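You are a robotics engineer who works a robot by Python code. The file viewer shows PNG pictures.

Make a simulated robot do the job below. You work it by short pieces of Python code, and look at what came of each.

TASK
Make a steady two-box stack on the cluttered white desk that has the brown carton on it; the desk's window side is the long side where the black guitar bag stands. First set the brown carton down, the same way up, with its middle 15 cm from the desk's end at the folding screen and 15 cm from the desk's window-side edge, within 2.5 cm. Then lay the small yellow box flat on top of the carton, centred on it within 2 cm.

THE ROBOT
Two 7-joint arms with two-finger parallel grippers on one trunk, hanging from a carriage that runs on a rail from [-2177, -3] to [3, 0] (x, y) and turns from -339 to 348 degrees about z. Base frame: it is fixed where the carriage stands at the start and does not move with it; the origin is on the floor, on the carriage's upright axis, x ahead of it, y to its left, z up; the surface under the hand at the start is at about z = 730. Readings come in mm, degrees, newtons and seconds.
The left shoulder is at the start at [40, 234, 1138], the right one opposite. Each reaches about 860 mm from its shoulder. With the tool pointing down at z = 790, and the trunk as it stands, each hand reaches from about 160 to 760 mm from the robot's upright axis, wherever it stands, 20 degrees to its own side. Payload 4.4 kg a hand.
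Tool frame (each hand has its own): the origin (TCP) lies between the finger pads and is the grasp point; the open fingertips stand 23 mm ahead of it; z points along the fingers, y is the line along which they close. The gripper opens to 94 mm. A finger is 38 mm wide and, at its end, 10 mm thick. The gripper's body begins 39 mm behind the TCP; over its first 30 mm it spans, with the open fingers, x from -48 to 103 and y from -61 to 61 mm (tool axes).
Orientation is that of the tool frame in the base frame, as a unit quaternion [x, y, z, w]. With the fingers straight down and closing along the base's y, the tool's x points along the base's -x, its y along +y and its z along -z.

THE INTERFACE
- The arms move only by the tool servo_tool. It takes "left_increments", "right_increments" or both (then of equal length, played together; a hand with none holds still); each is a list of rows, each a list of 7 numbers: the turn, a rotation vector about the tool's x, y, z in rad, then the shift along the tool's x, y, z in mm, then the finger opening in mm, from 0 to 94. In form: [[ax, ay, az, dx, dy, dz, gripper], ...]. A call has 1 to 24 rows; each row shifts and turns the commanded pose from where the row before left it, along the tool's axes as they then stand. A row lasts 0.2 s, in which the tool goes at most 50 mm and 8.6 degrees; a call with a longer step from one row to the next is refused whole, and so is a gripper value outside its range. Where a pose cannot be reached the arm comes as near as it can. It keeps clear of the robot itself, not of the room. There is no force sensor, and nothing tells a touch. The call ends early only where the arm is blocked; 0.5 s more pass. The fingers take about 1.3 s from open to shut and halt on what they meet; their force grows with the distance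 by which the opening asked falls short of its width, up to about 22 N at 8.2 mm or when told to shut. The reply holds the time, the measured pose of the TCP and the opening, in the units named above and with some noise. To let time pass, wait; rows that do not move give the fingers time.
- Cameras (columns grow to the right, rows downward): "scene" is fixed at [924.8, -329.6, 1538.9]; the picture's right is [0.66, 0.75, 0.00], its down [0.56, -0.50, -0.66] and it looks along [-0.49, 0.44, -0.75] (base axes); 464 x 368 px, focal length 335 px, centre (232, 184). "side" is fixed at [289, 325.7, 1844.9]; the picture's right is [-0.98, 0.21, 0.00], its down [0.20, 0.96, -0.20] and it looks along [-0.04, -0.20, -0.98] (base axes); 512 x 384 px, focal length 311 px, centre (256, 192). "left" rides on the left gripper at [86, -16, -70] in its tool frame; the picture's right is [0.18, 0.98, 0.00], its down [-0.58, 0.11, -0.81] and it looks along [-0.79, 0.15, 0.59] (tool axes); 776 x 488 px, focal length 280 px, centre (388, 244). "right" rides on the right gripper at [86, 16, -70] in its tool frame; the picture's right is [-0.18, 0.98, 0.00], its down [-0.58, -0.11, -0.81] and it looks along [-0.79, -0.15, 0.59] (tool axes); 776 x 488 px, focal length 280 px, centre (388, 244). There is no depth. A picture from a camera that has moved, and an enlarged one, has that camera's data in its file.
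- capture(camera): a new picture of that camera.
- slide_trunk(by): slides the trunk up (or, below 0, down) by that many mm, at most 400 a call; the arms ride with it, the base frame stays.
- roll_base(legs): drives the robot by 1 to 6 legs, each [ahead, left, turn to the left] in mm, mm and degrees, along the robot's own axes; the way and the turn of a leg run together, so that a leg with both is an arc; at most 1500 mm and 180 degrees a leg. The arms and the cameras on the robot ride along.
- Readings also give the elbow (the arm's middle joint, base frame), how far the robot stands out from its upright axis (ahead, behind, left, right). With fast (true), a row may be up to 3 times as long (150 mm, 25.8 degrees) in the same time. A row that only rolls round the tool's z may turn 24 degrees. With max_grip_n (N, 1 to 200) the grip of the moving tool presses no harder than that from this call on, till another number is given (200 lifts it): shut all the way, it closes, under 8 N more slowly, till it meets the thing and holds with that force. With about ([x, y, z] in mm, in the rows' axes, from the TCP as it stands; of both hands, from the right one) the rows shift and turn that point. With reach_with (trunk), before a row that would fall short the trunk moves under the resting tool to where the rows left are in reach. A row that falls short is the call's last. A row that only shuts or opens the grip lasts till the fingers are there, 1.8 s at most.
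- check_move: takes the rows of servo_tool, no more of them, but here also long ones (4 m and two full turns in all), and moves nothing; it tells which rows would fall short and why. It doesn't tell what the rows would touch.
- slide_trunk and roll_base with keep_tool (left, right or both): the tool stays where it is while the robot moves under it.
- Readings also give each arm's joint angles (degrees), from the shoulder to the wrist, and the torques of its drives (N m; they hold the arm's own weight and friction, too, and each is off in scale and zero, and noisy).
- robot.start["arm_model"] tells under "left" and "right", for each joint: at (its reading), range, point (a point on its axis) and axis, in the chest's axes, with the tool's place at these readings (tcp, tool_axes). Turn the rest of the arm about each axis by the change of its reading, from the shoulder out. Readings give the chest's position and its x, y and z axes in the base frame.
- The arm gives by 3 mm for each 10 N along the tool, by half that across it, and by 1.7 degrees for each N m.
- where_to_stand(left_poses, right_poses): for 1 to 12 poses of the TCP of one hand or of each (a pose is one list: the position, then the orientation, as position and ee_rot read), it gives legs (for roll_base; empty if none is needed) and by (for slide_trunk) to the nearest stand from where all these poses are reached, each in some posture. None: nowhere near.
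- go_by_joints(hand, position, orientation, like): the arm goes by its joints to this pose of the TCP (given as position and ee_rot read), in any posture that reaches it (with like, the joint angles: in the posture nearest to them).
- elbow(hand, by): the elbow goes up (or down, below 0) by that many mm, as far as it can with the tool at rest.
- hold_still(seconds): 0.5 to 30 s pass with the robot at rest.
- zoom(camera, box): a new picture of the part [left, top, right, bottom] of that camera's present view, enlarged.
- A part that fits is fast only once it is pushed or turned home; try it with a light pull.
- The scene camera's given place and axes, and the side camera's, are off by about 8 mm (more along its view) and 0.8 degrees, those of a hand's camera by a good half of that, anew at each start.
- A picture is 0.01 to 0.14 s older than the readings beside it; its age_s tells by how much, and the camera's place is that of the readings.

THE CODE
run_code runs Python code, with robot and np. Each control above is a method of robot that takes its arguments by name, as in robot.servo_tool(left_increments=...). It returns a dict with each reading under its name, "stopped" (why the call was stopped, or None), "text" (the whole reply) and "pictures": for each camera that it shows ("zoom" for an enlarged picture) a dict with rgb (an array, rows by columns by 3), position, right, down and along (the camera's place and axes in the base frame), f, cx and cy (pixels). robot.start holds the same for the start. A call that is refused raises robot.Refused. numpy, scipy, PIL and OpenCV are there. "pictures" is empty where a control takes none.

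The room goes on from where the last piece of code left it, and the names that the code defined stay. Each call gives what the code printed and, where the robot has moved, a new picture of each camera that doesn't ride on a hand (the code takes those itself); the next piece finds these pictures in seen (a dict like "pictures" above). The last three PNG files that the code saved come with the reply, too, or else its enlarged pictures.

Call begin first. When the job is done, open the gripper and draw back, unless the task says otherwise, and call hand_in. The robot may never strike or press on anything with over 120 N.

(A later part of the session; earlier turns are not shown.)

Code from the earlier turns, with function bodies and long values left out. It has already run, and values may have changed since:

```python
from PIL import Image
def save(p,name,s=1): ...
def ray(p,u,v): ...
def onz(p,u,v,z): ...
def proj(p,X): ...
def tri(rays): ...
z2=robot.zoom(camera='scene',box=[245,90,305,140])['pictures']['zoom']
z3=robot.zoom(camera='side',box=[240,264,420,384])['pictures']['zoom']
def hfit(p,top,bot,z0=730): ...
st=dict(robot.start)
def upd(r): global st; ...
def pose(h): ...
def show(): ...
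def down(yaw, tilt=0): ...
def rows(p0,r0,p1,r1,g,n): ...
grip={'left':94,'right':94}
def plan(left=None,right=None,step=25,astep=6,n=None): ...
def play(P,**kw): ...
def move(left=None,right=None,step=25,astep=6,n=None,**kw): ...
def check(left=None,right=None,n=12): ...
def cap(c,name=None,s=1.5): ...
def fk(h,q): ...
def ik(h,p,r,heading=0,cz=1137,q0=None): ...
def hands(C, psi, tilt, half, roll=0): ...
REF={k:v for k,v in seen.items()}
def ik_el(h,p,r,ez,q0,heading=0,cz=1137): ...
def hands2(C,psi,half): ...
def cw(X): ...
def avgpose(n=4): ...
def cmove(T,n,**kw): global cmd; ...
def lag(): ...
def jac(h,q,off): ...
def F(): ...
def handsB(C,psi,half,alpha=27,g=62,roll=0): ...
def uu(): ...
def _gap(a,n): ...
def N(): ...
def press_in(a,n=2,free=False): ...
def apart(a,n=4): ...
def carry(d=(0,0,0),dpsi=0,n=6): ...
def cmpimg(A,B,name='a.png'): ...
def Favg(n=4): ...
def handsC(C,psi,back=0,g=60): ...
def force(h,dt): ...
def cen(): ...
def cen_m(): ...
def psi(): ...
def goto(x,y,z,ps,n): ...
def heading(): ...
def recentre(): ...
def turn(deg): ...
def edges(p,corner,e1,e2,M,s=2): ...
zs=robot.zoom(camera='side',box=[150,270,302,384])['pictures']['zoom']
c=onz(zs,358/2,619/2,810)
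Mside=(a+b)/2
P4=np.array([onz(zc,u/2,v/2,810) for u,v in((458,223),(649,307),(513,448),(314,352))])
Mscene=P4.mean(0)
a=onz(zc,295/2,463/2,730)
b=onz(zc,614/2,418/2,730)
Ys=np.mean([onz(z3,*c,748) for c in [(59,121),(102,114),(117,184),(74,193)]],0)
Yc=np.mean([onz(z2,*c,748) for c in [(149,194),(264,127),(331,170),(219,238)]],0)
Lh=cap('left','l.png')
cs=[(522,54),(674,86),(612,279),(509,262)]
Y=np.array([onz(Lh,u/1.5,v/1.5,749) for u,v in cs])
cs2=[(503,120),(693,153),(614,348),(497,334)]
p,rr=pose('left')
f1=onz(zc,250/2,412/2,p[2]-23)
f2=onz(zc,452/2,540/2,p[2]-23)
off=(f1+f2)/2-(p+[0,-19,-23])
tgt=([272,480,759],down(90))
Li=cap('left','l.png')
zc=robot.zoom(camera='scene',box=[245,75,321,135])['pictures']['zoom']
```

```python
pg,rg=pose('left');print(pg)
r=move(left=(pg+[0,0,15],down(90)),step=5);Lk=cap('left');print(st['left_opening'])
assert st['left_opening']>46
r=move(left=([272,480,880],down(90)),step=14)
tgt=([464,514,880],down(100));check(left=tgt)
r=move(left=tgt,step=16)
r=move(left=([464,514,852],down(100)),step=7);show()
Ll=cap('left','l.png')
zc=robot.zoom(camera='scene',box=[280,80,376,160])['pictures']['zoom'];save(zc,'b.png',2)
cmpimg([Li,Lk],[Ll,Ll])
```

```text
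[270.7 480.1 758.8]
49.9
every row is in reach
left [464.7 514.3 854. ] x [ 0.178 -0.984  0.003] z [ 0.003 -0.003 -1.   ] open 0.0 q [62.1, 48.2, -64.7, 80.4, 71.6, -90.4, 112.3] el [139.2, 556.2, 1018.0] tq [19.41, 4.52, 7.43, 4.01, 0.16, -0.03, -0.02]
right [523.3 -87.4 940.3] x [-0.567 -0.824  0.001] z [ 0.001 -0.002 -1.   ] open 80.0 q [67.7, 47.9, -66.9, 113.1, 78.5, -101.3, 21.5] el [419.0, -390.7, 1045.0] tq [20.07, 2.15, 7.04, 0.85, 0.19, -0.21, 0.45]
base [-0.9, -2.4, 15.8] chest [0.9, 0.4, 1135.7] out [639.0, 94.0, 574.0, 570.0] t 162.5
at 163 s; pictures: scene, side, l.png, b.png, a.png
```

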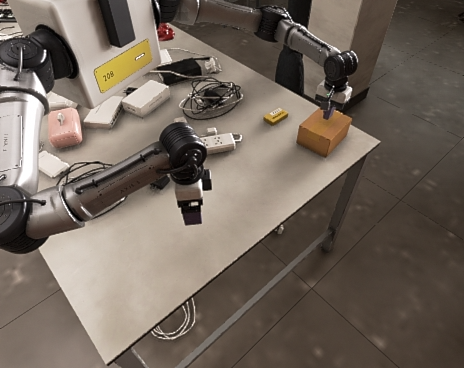

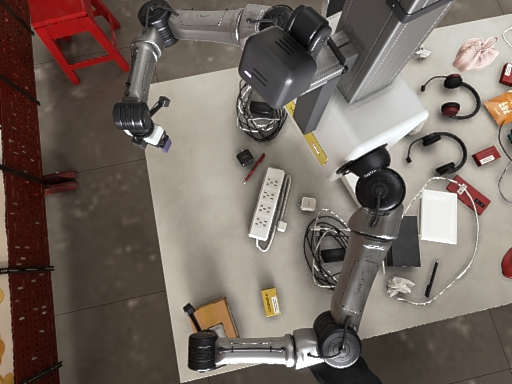

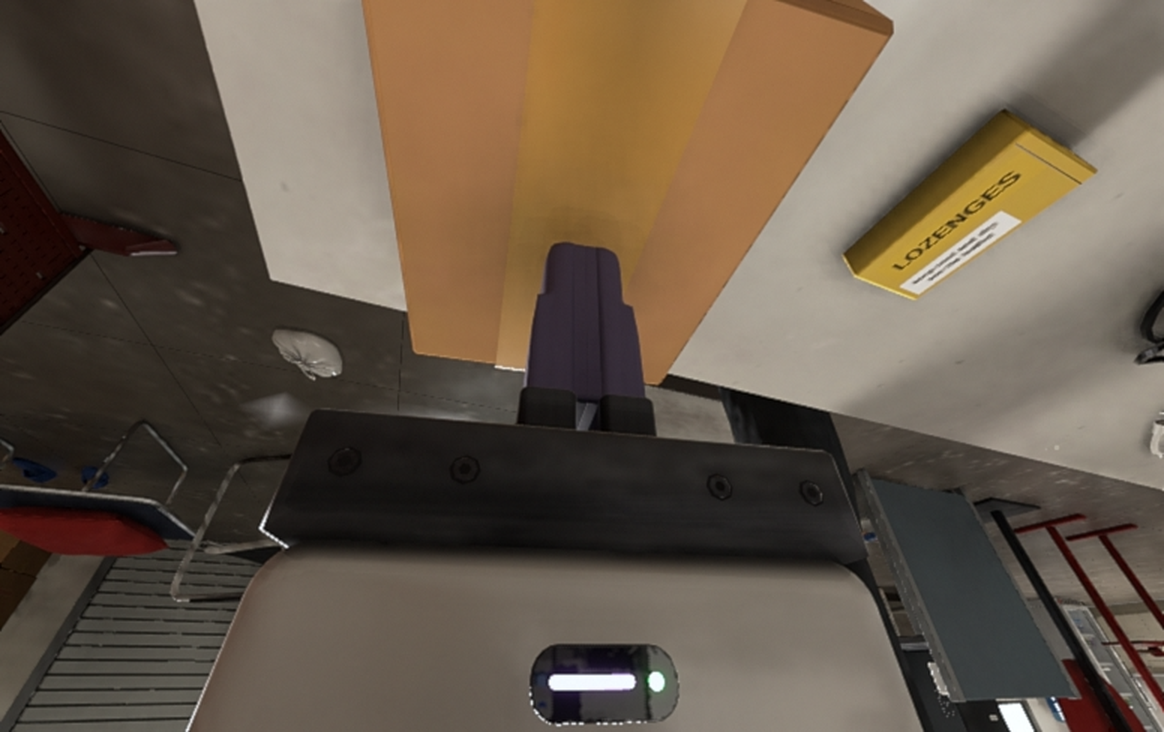

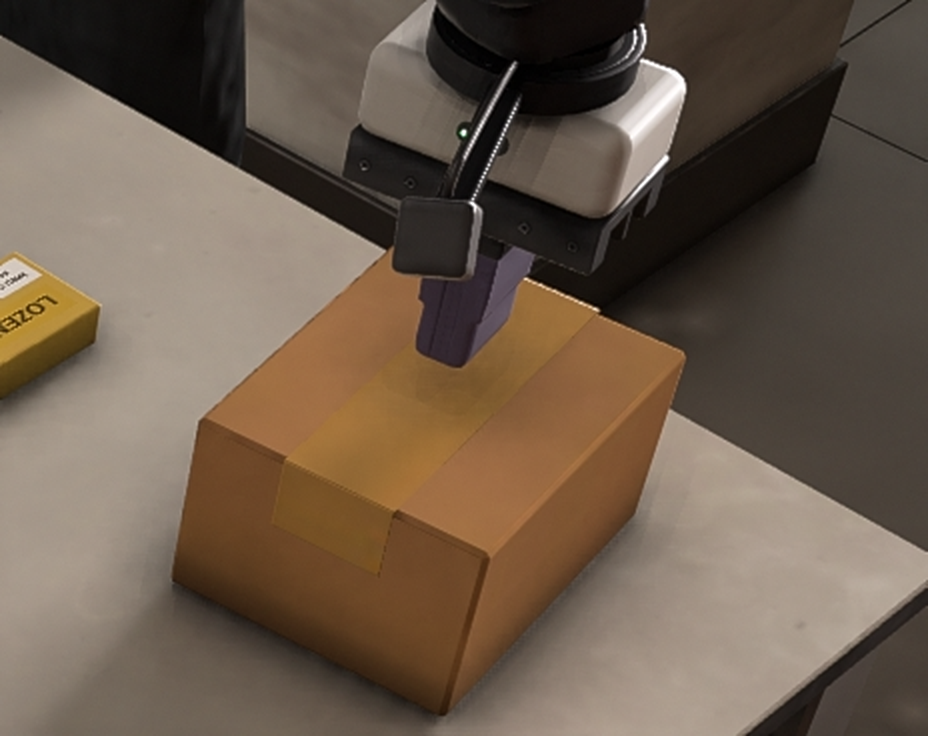

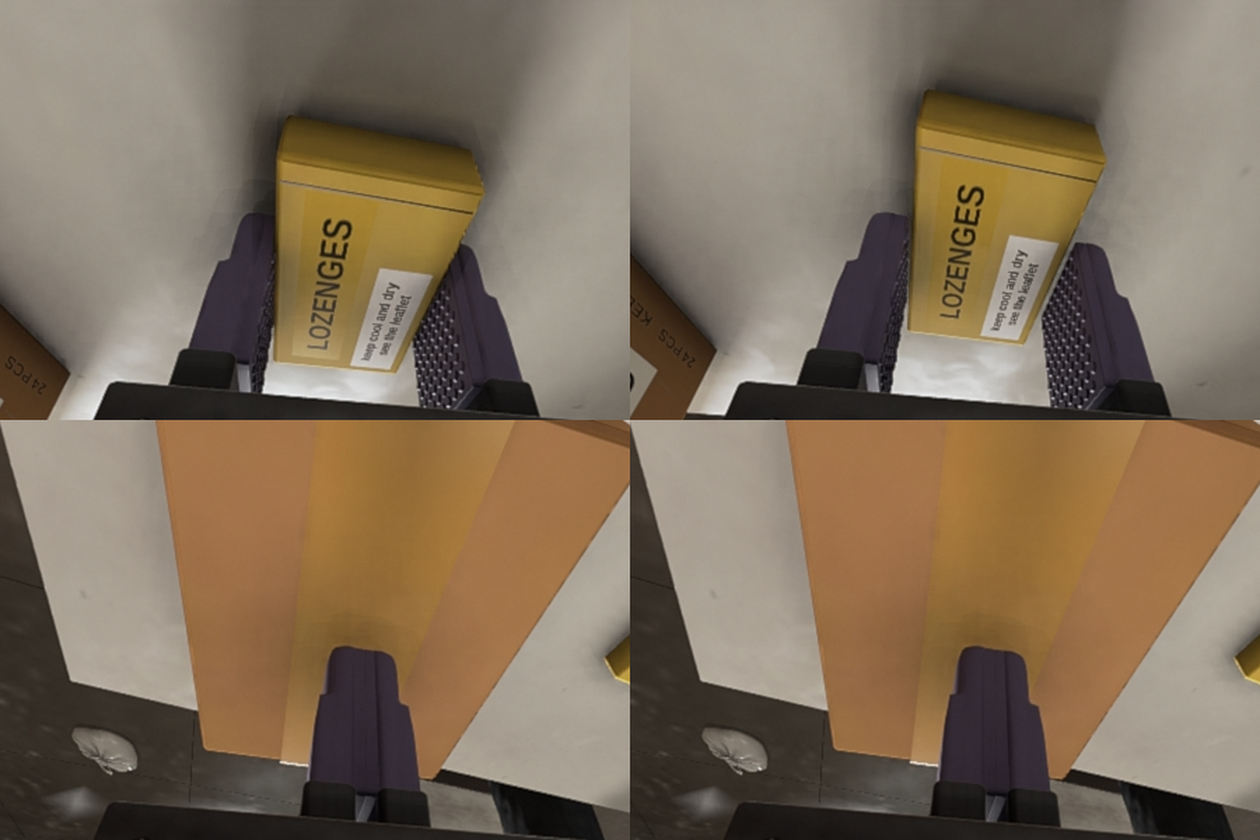

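```python
Lcart=Ll
grip['left']=76
r=move(left=([464,514,885],down(100)),step=8)
r=move(left=([272,480,885],down(90)),step=20)
r=move(left=([272,480,790],down(90)),step=14);print(st['left_opening'])
Lh=cap('left','l.png')
cs=[(503,120),(693,153),(614,348),(497,334)]
zy=robot.zoom(camera='scene',box=[245,75,321,135])['pictures']['zoom'];save(zy,'b.png',2);show()
```

```text
75.6
left [272.6 481.  788.2] x [ 0.003 -1.    -0.003] z [-0.003  0.003 -1.   ] open 75.6 q [44.7, 71.9, -69.0, 115.2, 68.1, -75.7, 117.8] el [-17.7, 601.1, 1042.9] tq [11.18, 10.16, 6.79, 4.08, 0.1, 0.06, 0.03]
right [523.5 -87.3 940.5] x [-0.567 -0.824  0.001] z [ 0.001 -0.002 -1.   ] open 80.0 q [67.7, 47.9, -67.0, 113.1, 78.5, -101.2, 21.5] el [419.0, -390.7, 1045.0] tq [20.04, 2.2, 7.02, 1.86, 0.09, -0.29, 0.45]
base [-0.9, -2.4, 15.8] chest [-0.6, -0.5, 1136.6] out [531.0, 94.0, 657.0, 570.0] t 168.0
at 168 s; pictures: scene, side, l.png, b.png
```

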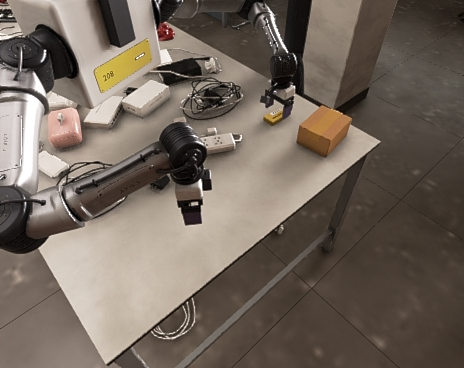

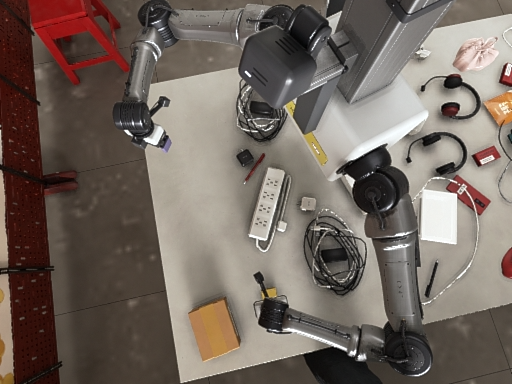

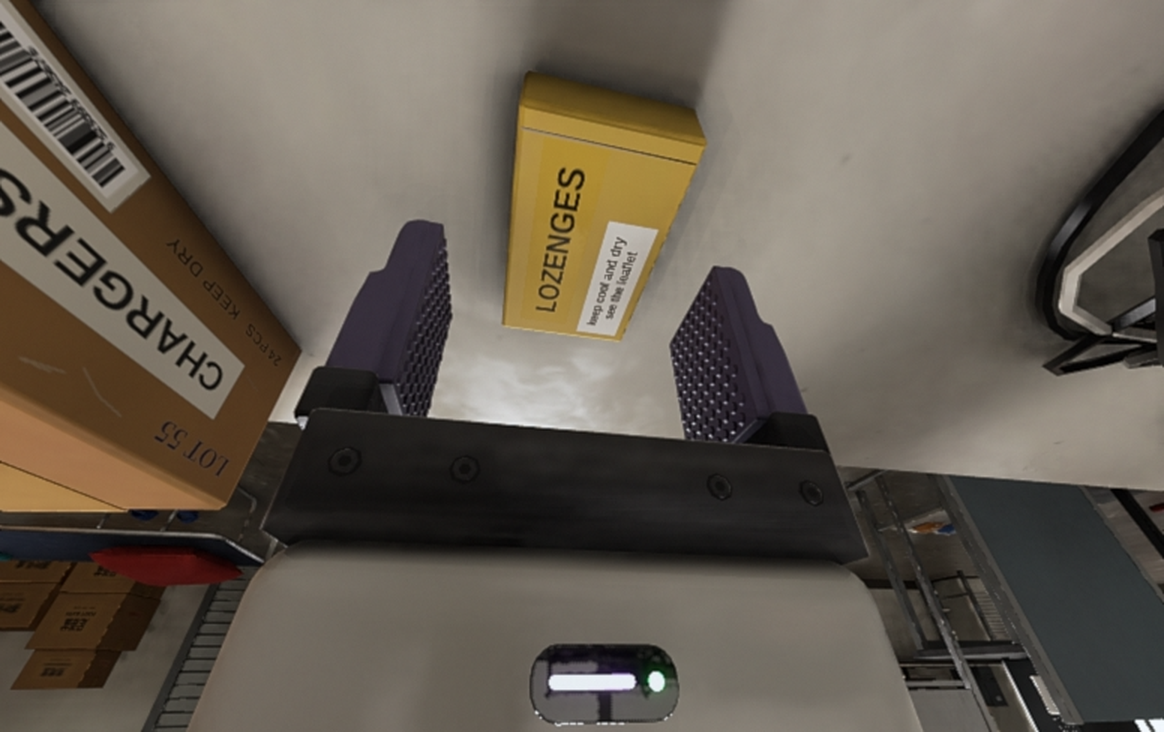

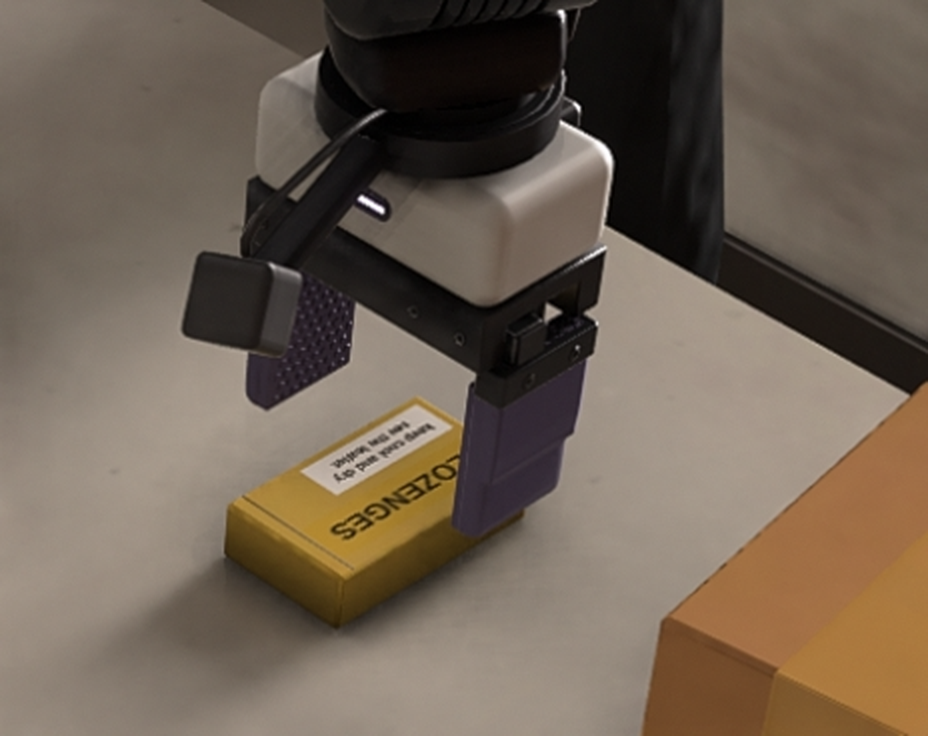

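```python
r=move(left=([270.5,479,762],down(90)),step=6)
r=move(left=([270.5,479,756.5],down(90)),n=3);print(st['left_position'],st['left_joint torques'])
grip['left']=0
r=upd(robot.servo_tool(left_increments=[[0,0,0,0,0,0,0]],max_grip_n=10));print(st['left_opening'])
upd(robot.hold_still(seconds=1.0));print(st['left_opening'])
Li=cap('left');pg,rg=pose('left');print(pg)
r=upd(robot.servo_tool(left_increments=[[0,0,0,0,0,-1.75,0]]*4));print(st['left_opening'],st['left_position'])
Lk=cap('left')
upd(robot.hold_still(seconds=2.0));Lm=cap('left')
im=np.hstack([a['rgb'][40:320,250:530] for a in (Li,Lk,Lm)]);Image.fromarray(im).resize((1680,560),Image.LANCZOS).save('a.png')
zy=robot.zoom(camera='scene',box=[245,75,321,135])['pictures']['zoom'];save(zy,'b.png',2)
```

```text
[271.0, 478.1, 755.9] [10.79, 9.62, 6.76, 4.44, 0.2, -0.09, -0.06]
49.2
48.8
[271.  478.2 755.9]
48.8 [270.2, 480.1, 762.6]
at 177 s; pictures: scene, side, a.png, b.png
```

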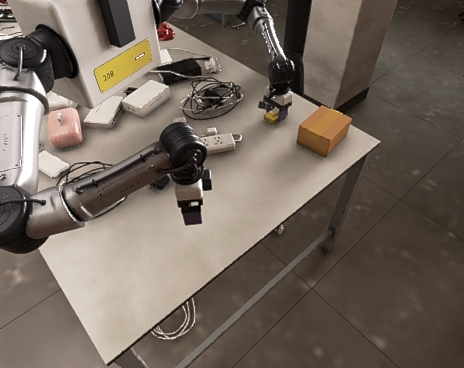

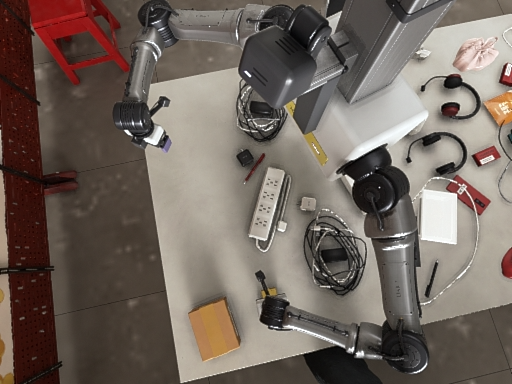

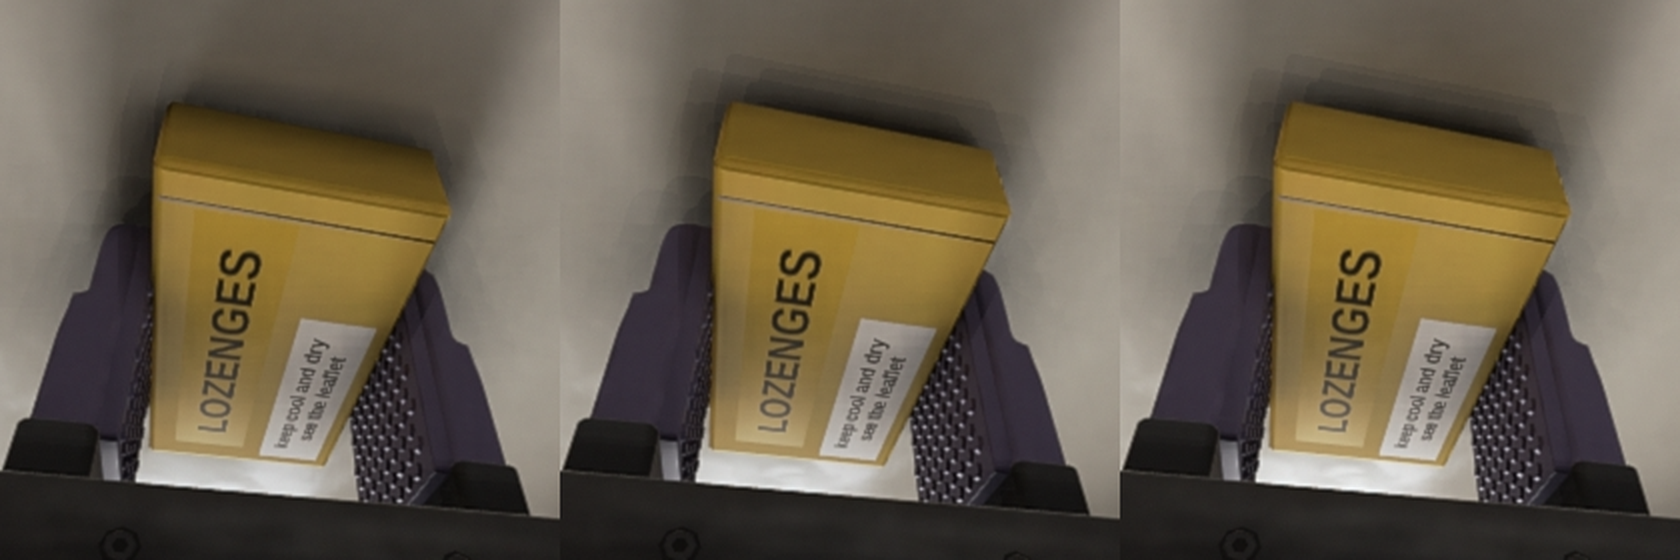

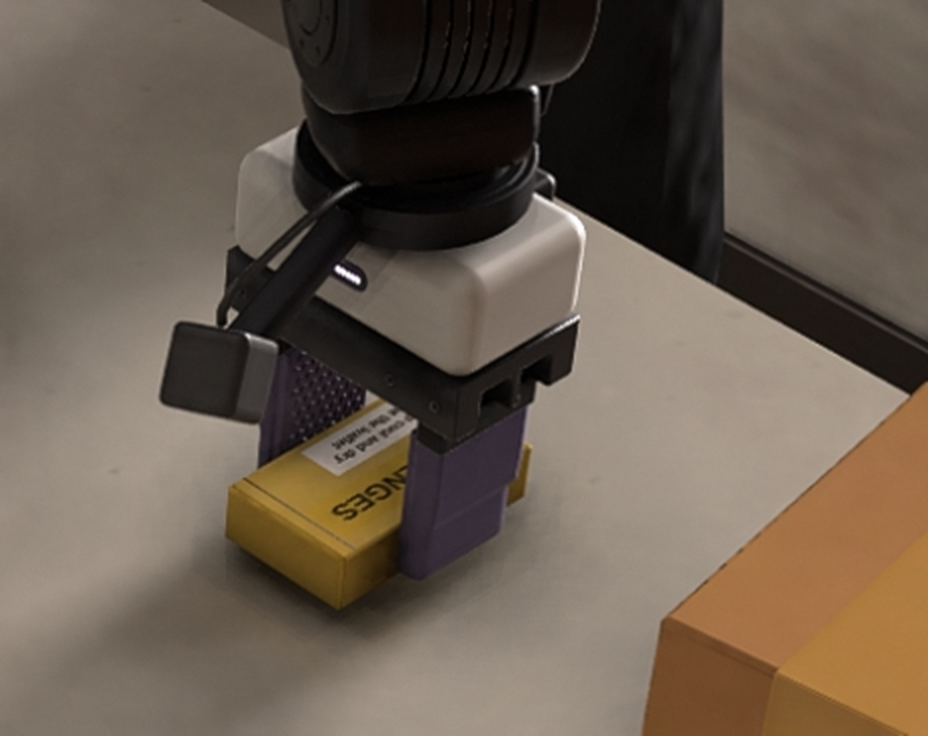

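```python
import cv2
def slip(A,B):
    a=cv2.cvtColor(A['rgb'],cv2.COLOR_RGB2GRAY);b=cv2.cvtColor(B['rgb'],cv2.COLOR_RGB2GRAY)
    t=a[155:262,345:415];m=cv2.matchTemplate(b[115:302,305:455],t,cv2.TM_CCOEFF_NORMED);_,v,_,l=cv2.minMaxLoc(m)
    return l[0]-40,l[1]-40,round(v,2)
def ok():
    s=slip(Li,cap('left'));print(st['left_position'],st['left_opening'],s)
    assert abs(s[0])<=2 and abs(s[1])<=2 and st['left_opening']>46
r=move(left=([271,479,780],down(90)),step=5);ok()
r=move(left=([271,479,860],down(90)),step=10);ok()
tgt=([464,514,860],down(100));check(left=tgt)
r=move(left=tgt,step=12);ok()
r=move(left=([464,514,846],down(100)),step=5);ok();show()
Ll=cap('left','l.png')
zc=robot.zoom(camera='scene',box=[280,80,376,160])['pictures']['zoom'];save(zc,'b.png',2)
```

```text
[270.5, 480.0, 780.3] 48.8 (0, 0, 1.0)
[272.8, 476.7, 860.5] 48.8 (0, 0, 1.0)
every row is in reach
[464.1, 514.3, 861.4] 48.8 (0, 0, 0.98)
[463.2, 512.7, 846.4] 48.8 (0, 0, 0.98)
left [463.2 512.7 846.4] x [ 0.173 -0.985 -0.001] z [ 0.001  0.002 -1.   ] open 48.8 q [61.4, 48.0, -64.9, 80.3, 71.0, -89.7, 112.2] el [140.0, 551.9, 1018.5] tq [19.77, 5.04, 7.83, 4.29, 0.17, 0.04, -0.05]
right [523.5 -87.4 940.4] x [-0.567 -0.824  0.001] z [ 0.001 -0.002 -1.   ] open 80.0 q [67.6, 47.9, -67.0, 113.1, 78.4, -101.2, 21.5] el [419.0, -390.7, 1045.0] tq [19.46, 2.26, 6.9, 1.2, 0.11, -0.28, 0.54]
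base [-0.9, -2.4, 15.8] chest [-0.6, -0.6, 1137.2] out [638.0, 94.0, 572.0, 570.0] t 185.0
at 185 s; pictures: scene, side, l.png, b.png
```

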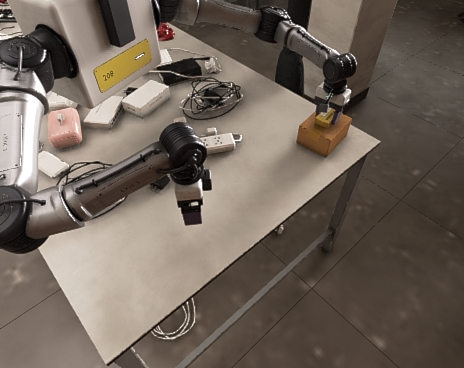

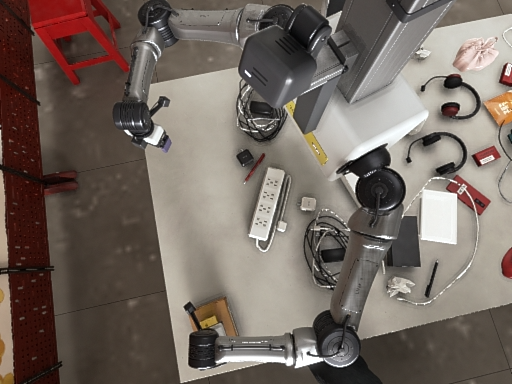

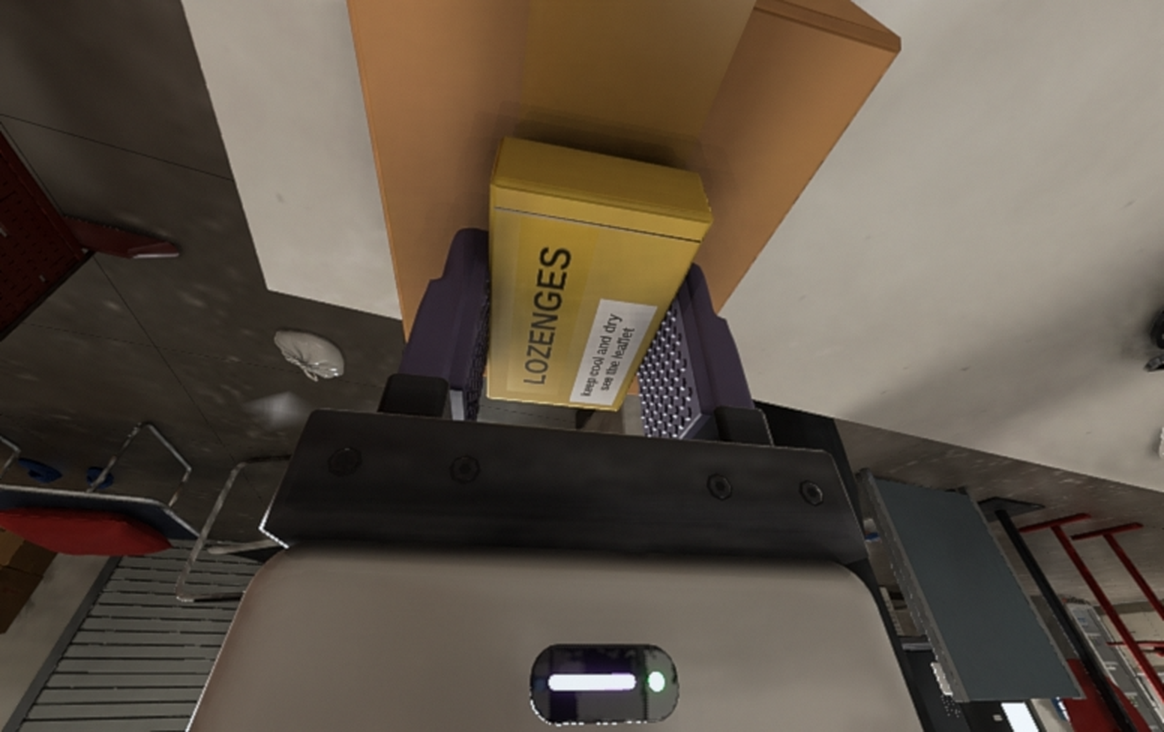

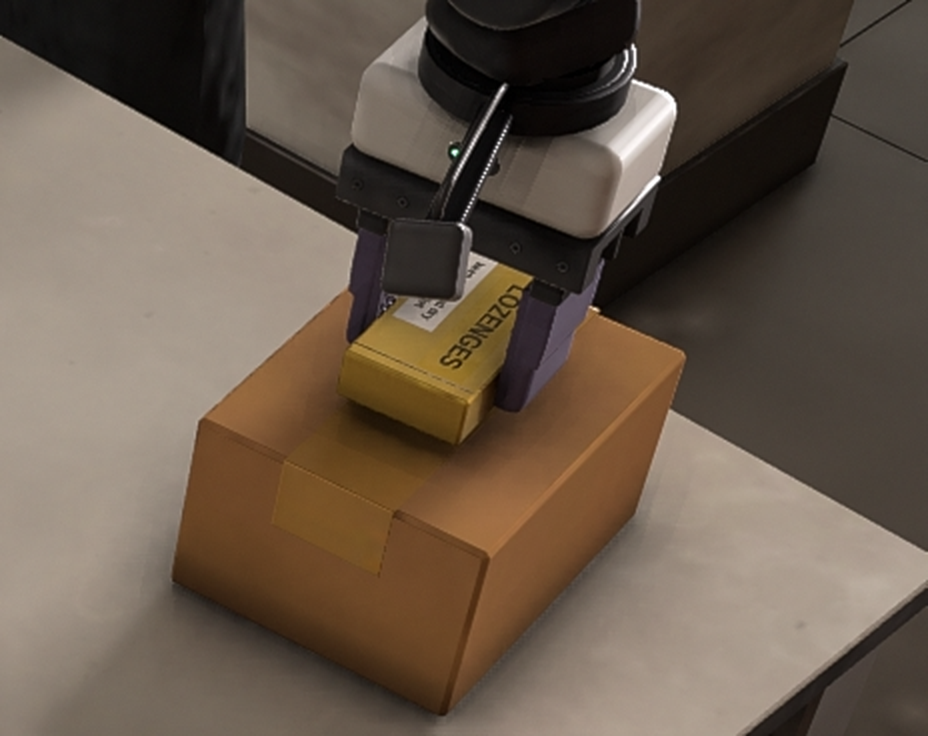

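```python
u10=np.array([-np.sin(np.radians(10)),np.cos(np.radians(10)),0])
a=onz(zc,337/2,394/2,820.5);b=onz(zc,458/2,446/2,820.5)
d=(a+b)/2+42.5*u10-Mscene;print(np.linalg.norm(a-b),d.round(1))
p,_=pose('left');t=p-np.array([d[0],d[1],0]);print(t)
assert np.linalg.norm(d[:2])<12
r=move(left=([t[0],t[1],842],down(100)),n=3);ok()
cmd,tq0=avgpose(3)
def force(h,dt):
    J=jac(h,st[h+'_joint angles'],np.zeros(3));w=1/np.array([.8,.8,.6,.6,.15,.15,.1])
    F=np.linalg.lstsq(J[:3].T*w[:,None],dt*w,rcond=None)[0];return F.round(1),0
for i in range(7):
    cmove({'left':(cmd['left'][0]+[0,0,-1.5],cmd['left'][1])},2)
    f=F()[0];upd(robot.hold_still(seconds=0.5));f=(f+F()[0])/2
    print(cmd['left'][0].round(1),st['left_position'],f,slip(Li,cap('left')))
    if f[2]<-2.0: break
Ll=cap('left','l.png')
zc=robot.zoom(camera='scene',box=[280,80,376,160])['pictures']['zoom'];save(zc,'b.png',2)
```

```text
48.901097643768715 [-0.1  0.2 10.5]
[463.32706684 512.4951311  846.4       ]
[463.0, 513.7, 840.2] 48.8 (0, 0, 0.98)
[463.3 513.7 839.1] [464.0, 513.3, 840.3] [ 0.15  0.05 -0.45] (0, 0, 0.98)
[463.3 513.7 837.6] [463.1, 513.2, 838.8] [ 0.7  0.1 -0.4] (0, 0, 0.98)
[463.3 513.7 836.1] [462.8, 512.8, 837.5] [ 0.4  0.2 -0.4] (0, 0, 0.98)
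[463.3 513.7 834.6] [462.5, 512.5, 836.1] [-0.95 -0.25 -1.35] (0, 0, 0.98)
[463.3 513.7 833.1] [462.5, 512.7, 835.8] [ 0.85  0.65 -4.35] (0, 0, 0.98)
at 193 s; pictures: scene, side, l.png, b.png
```

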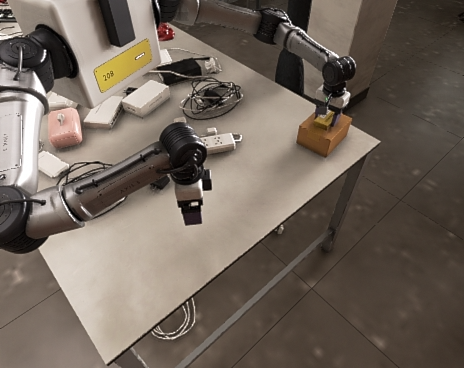

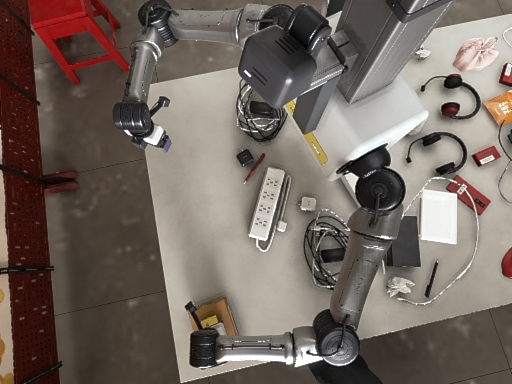

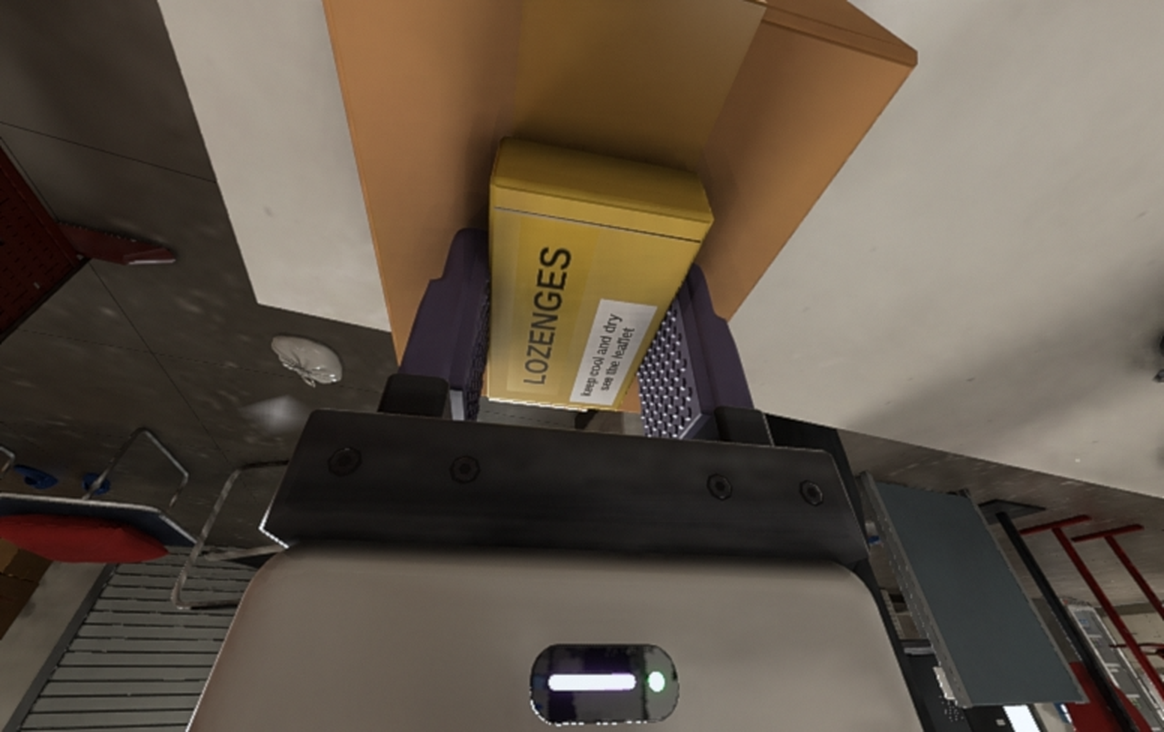

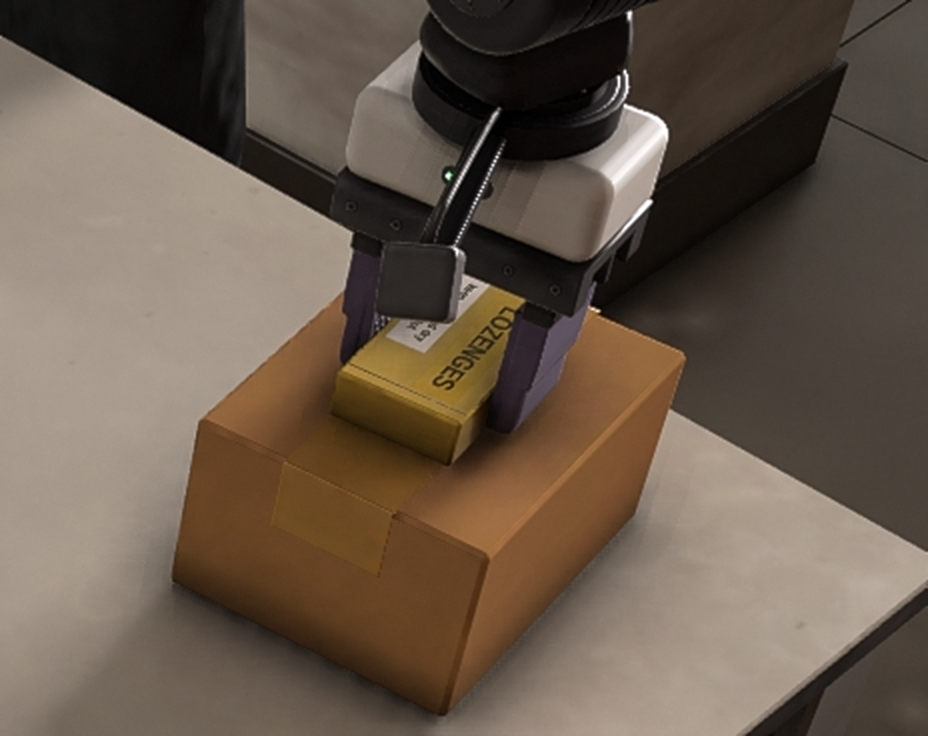

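```python
cmove({'left':(cmd['left'][0]+[0,0,1.5],cmd['left'][1])},2)
grip['left']=78
r=upd(robot.servo_tool(left_increments=[[0,0,0,0,0,0,78]]));upd(robot.hold_still(seconds=0.6));print(st['left_opening'])
assert st['left_opening']>74
p,rr=pose('left')
r=move(left=(p+[0,0,30],rr),step=6)
r=move(left=(p+[0,0,120],rr),step=15)
Ltop=cap('left','l.png')
grip['left']=grip['right']=94
T=dict(left=([470,190,1000],down(30)),right=([500,-180,1000],down(30)));check(**T)
r=move(**T,step=20);show()
r=upd(robot.roll_base(legs=[[0,0,-15.8]]))
upd(robot.hold_still(seconds=2));show()
zs=robot.zoom(camera='side',box=[150,270,302,384])['pictures']['zoom'];save(zs,'a.png',2)
zc=robot.zoom(camera='scene',box=[280,80,396,172])['pictures']['zoom'];save(zc,'b.png',2)
```

```text
77.9
every row is in reach
left [469.6 190.5 997.6] x [-0.868 -0.496 -0.002] z [-0.002  0.006 -1.   ] open 94.0 q [84.1, 23.6, -78.4, 100.2, 86.3, -100.4, 89.5] el [282.5, 449.5, 1105.2] tq [20.8, -0.38, 8.63, 3.14, 0.25, 0.02, -0.01]
right [ 499.6 -180.6  998. ] x [-0.866 -0.5    0.001] z [ 0.001 -0.002 -1.   ] open 93.9 q [69.0, 62.7, -59.7, 121.6, 87.7, -104.7, 41.9] el [373.2, -471.9, 1080.6] tq [17.1, 3.21, 6.17, -0.05, 0.28, -0.3, 0.6]
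base [-0.9, -2.4, 15.8] chest [0.2, 0.5, 1135.5] out [554.0, 94.0, 425.0, 633.0] t 202.7
left [502.5  56.2 997.5] x [-0.97  -0.242  0.003] z [-0.005  0.005 -1.   ] open 94.0 q [84.1, 23.7, -78.3, 100.2, 86.3, -100.4, 89.6] el [393.2, 359.9, 1105.3] tq [21.14, -0.66, 7.73, 2.87, 0.22, -0.13, -0.06]
right [ 431.3 -309.3  998.3] x [-0.969 -0.248  0.   ] z [ 0.    -0.002 -1.   ] open 93.9 q [69.0, 62.6, -59.7, 121.5, 87.7, -104.7, 41.8] el [228.9, -554.3, 1079.6] tq [16.51, 3.39, 6.57, 0.64, 0.19, -0.26, 0.57]
base [-0.4, 0.1, 0.0] chest [0.2, 0.2, 1135.5] out [554.0, 94.0, 425.0, 633.0] t 206.1
at 206 s; pictures: scene, side, l.png, a.png, b.png
```

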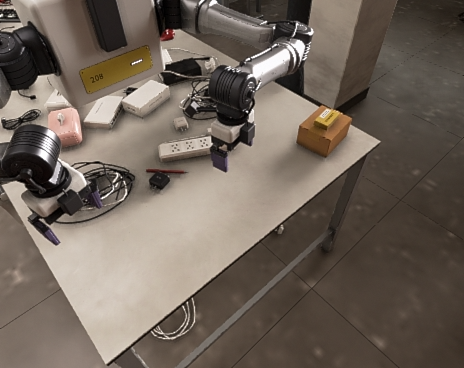

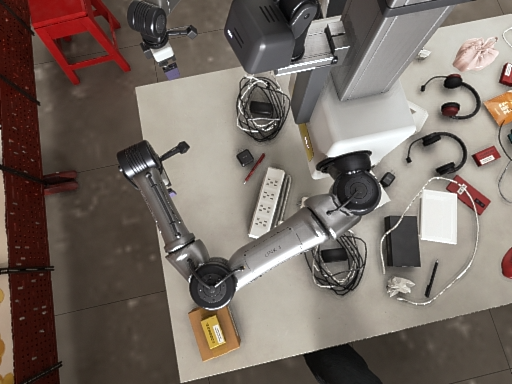

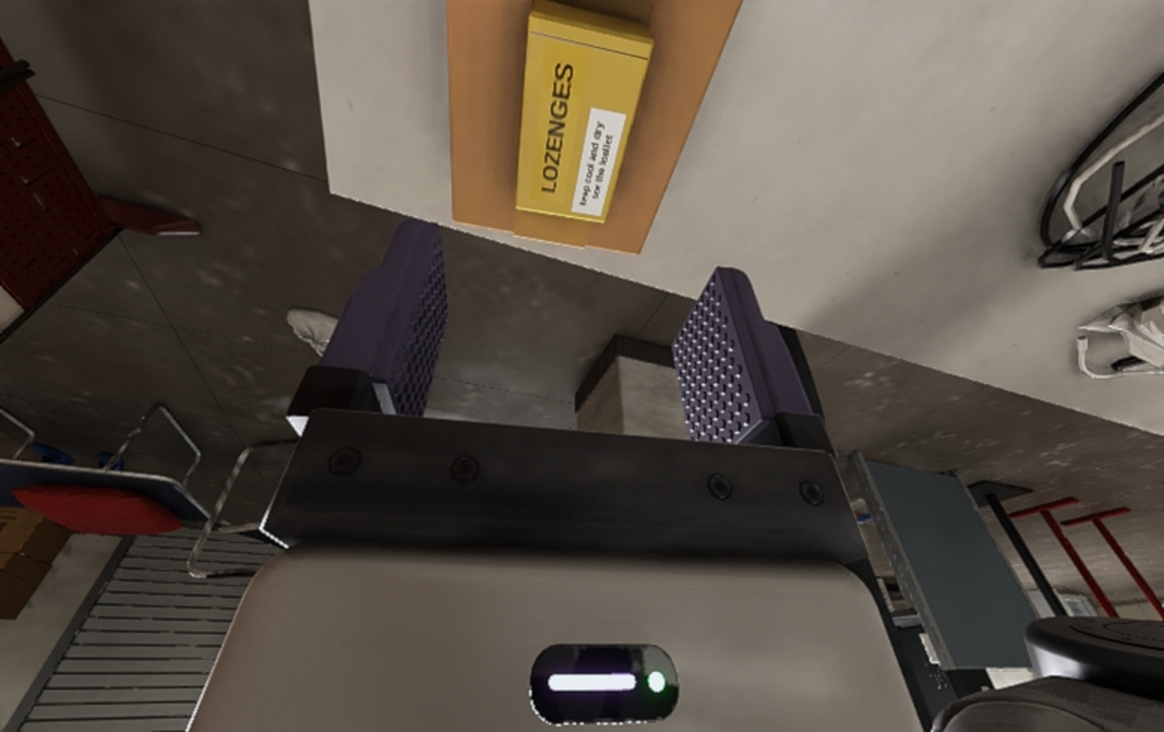

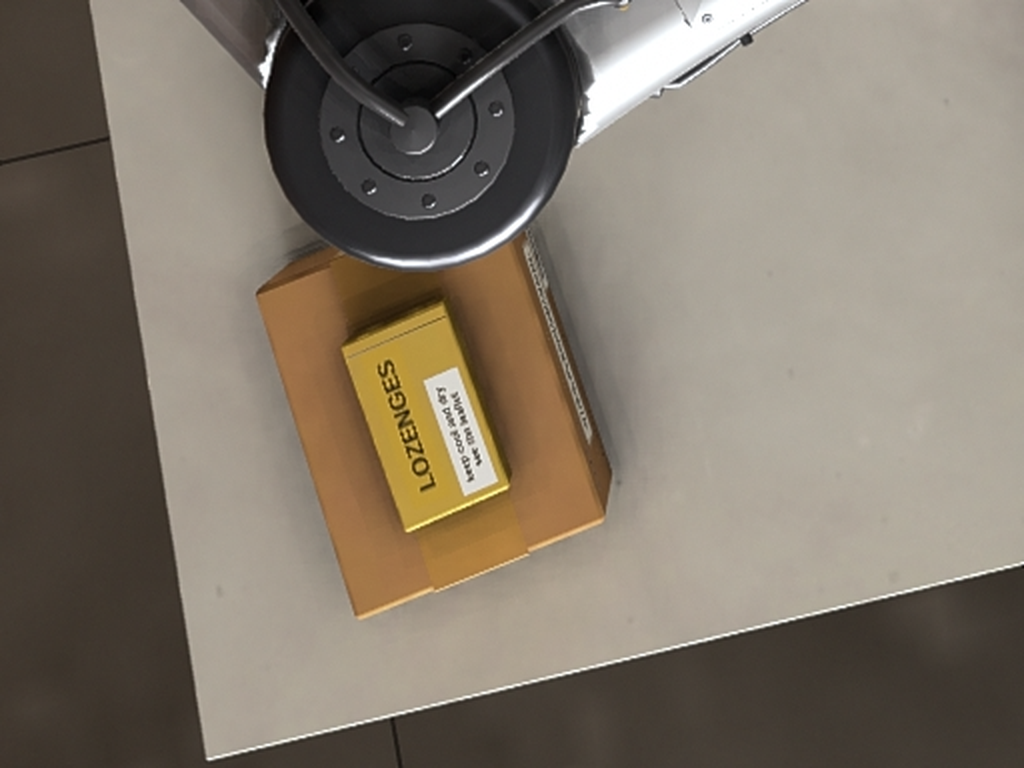

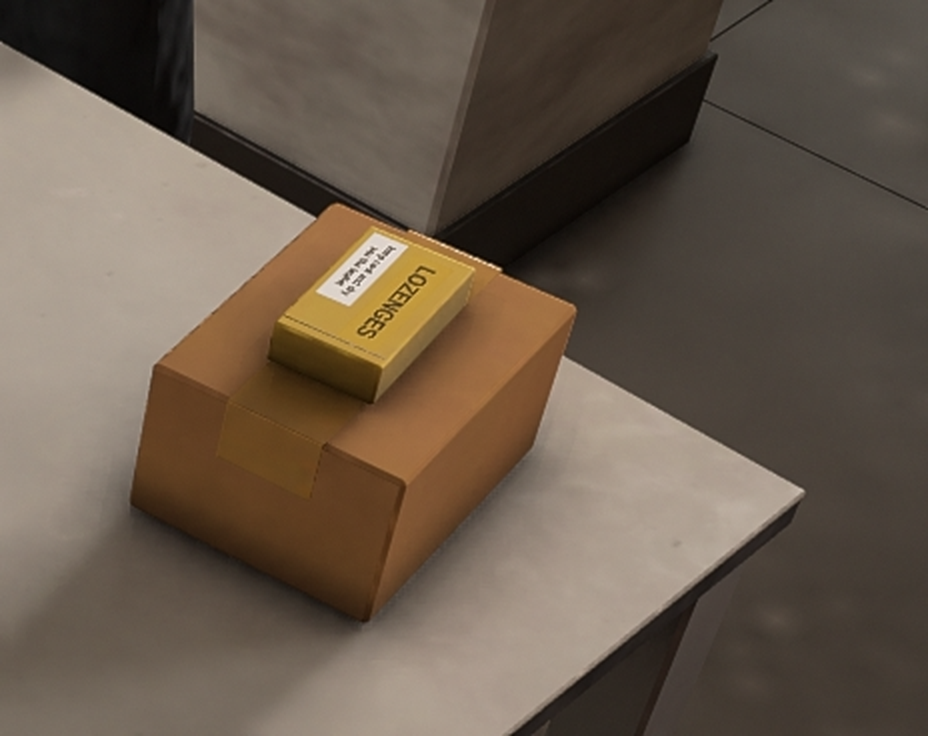

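```python
Mc=(onz(zs,257/2,294/2,810)+onz(zs,605/2,519/2,810))/2
Yt=np.array([onz(zs,u/2,v/2,829) for u,v in((342,349),(444,310),(510,488),(406,532))])
edges(zs,(207,760),(89,0),(1023,564),Mc);print('side: yellow off',(Yt.mean(0)-Mc).round(1),[round(np.linalg.norm(Yt[i]-Yt[i-1])) for i in range(4)])
P4=np.array([onz(zc,u/2,v/2,810) for u,v in((333,202),(578,306),(405,483),(154,365))])
Yt=np.array([onz(zc,u/2,v/2,829) for u,v in((375,226),(474,267),(382,369),(274,324))])
edges(zc,(805,492),(510,735),(0,41),P4.mean(0));print('scene: yellow off',(Yt.mean(0)-P4.mean(0)).round(1),'carton sides',[round(np.linalg.norm(P4[i]-P4[i-1])) for i in range(4)])
a=np.hstack([REF['scene']['rgb'],cap('scene')['rgb']]);Image.fromarray(a).resize((1856,736),Image.LANCZOS).save('a.png')
a=np.hstack([REF['side']['rgb'],cap('side')['rgb']]);Image.fromarray(a).resize((1843,691),Image.LANCZOS).save('b.png')
```

```text
corner [612.4 670.1 730. ] [614.9 305.7 730. ] [206.7 667.2 730. ] mid [464.9 520.  810. ] from end 148.5 from window side 149.1
side: yellow off [-0.5  1.7 19. ] [83, 49, 82, 50]
corner [600.3 672.3 730. ] [602.6 449.2 730. ] [111.8 666.9 730. ] mid [451.9 521.2 810. ] from end 150.0 from window side 149.5
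scene: yellow off [-1.8  2.1 19. ] carton sides [150, 120, 151, 119]
at 206 s; pictures: a.png, b.png
```

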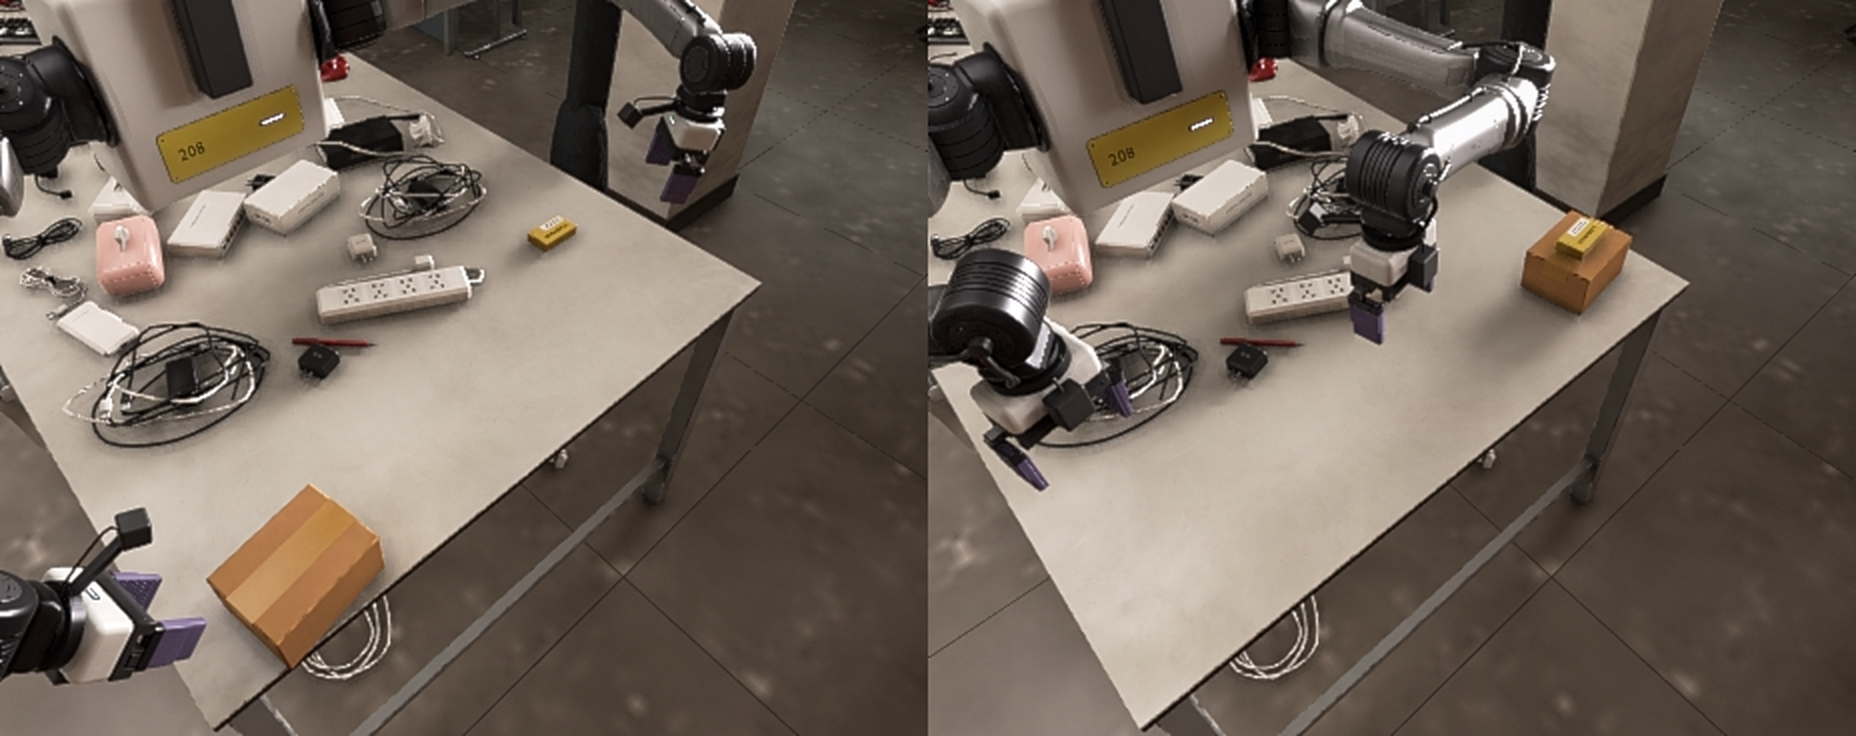

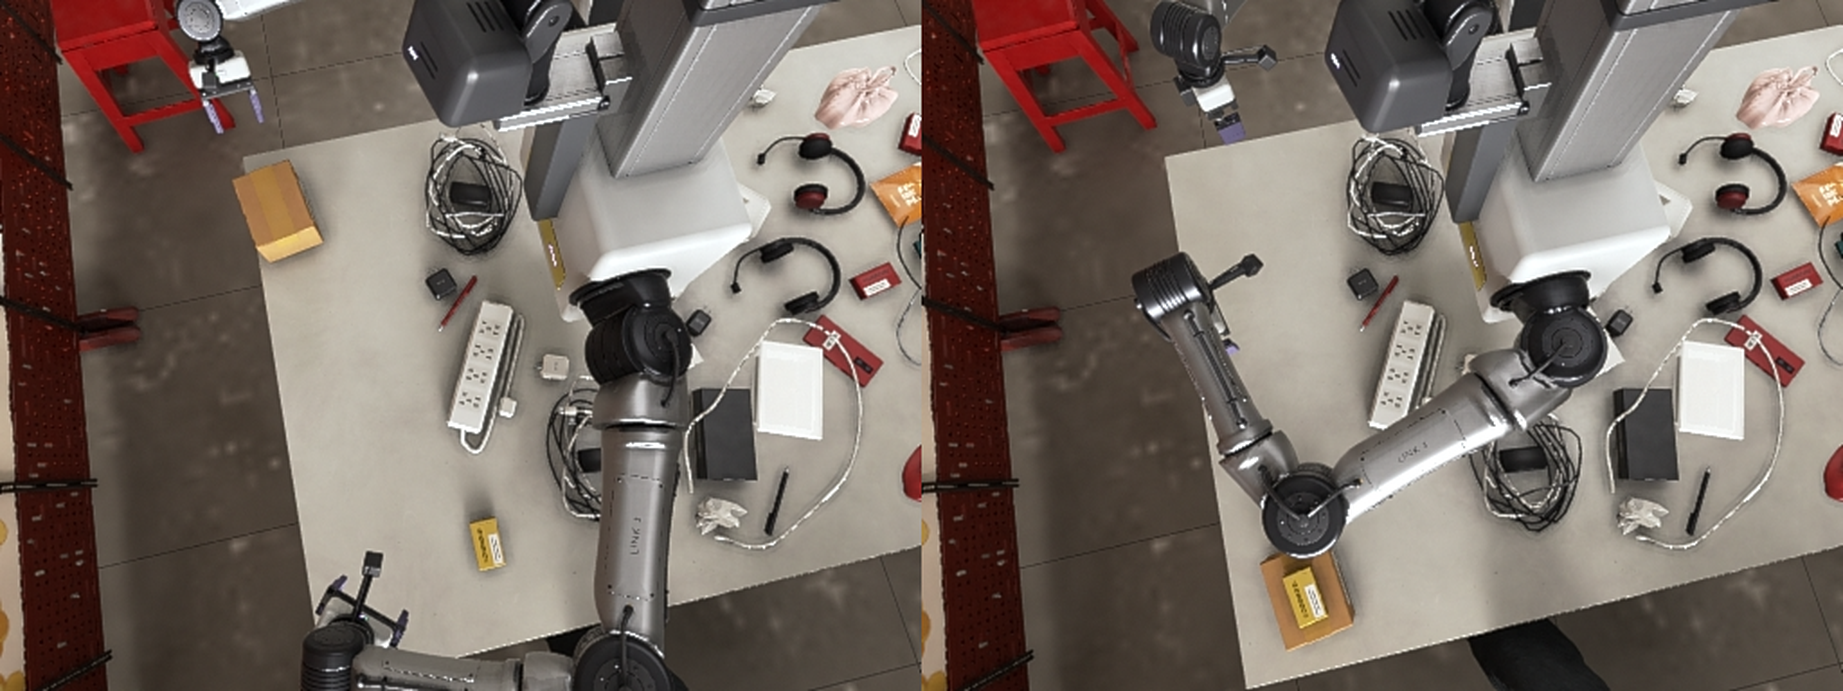

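Request:
hand_in()

```text
Handed in.
```

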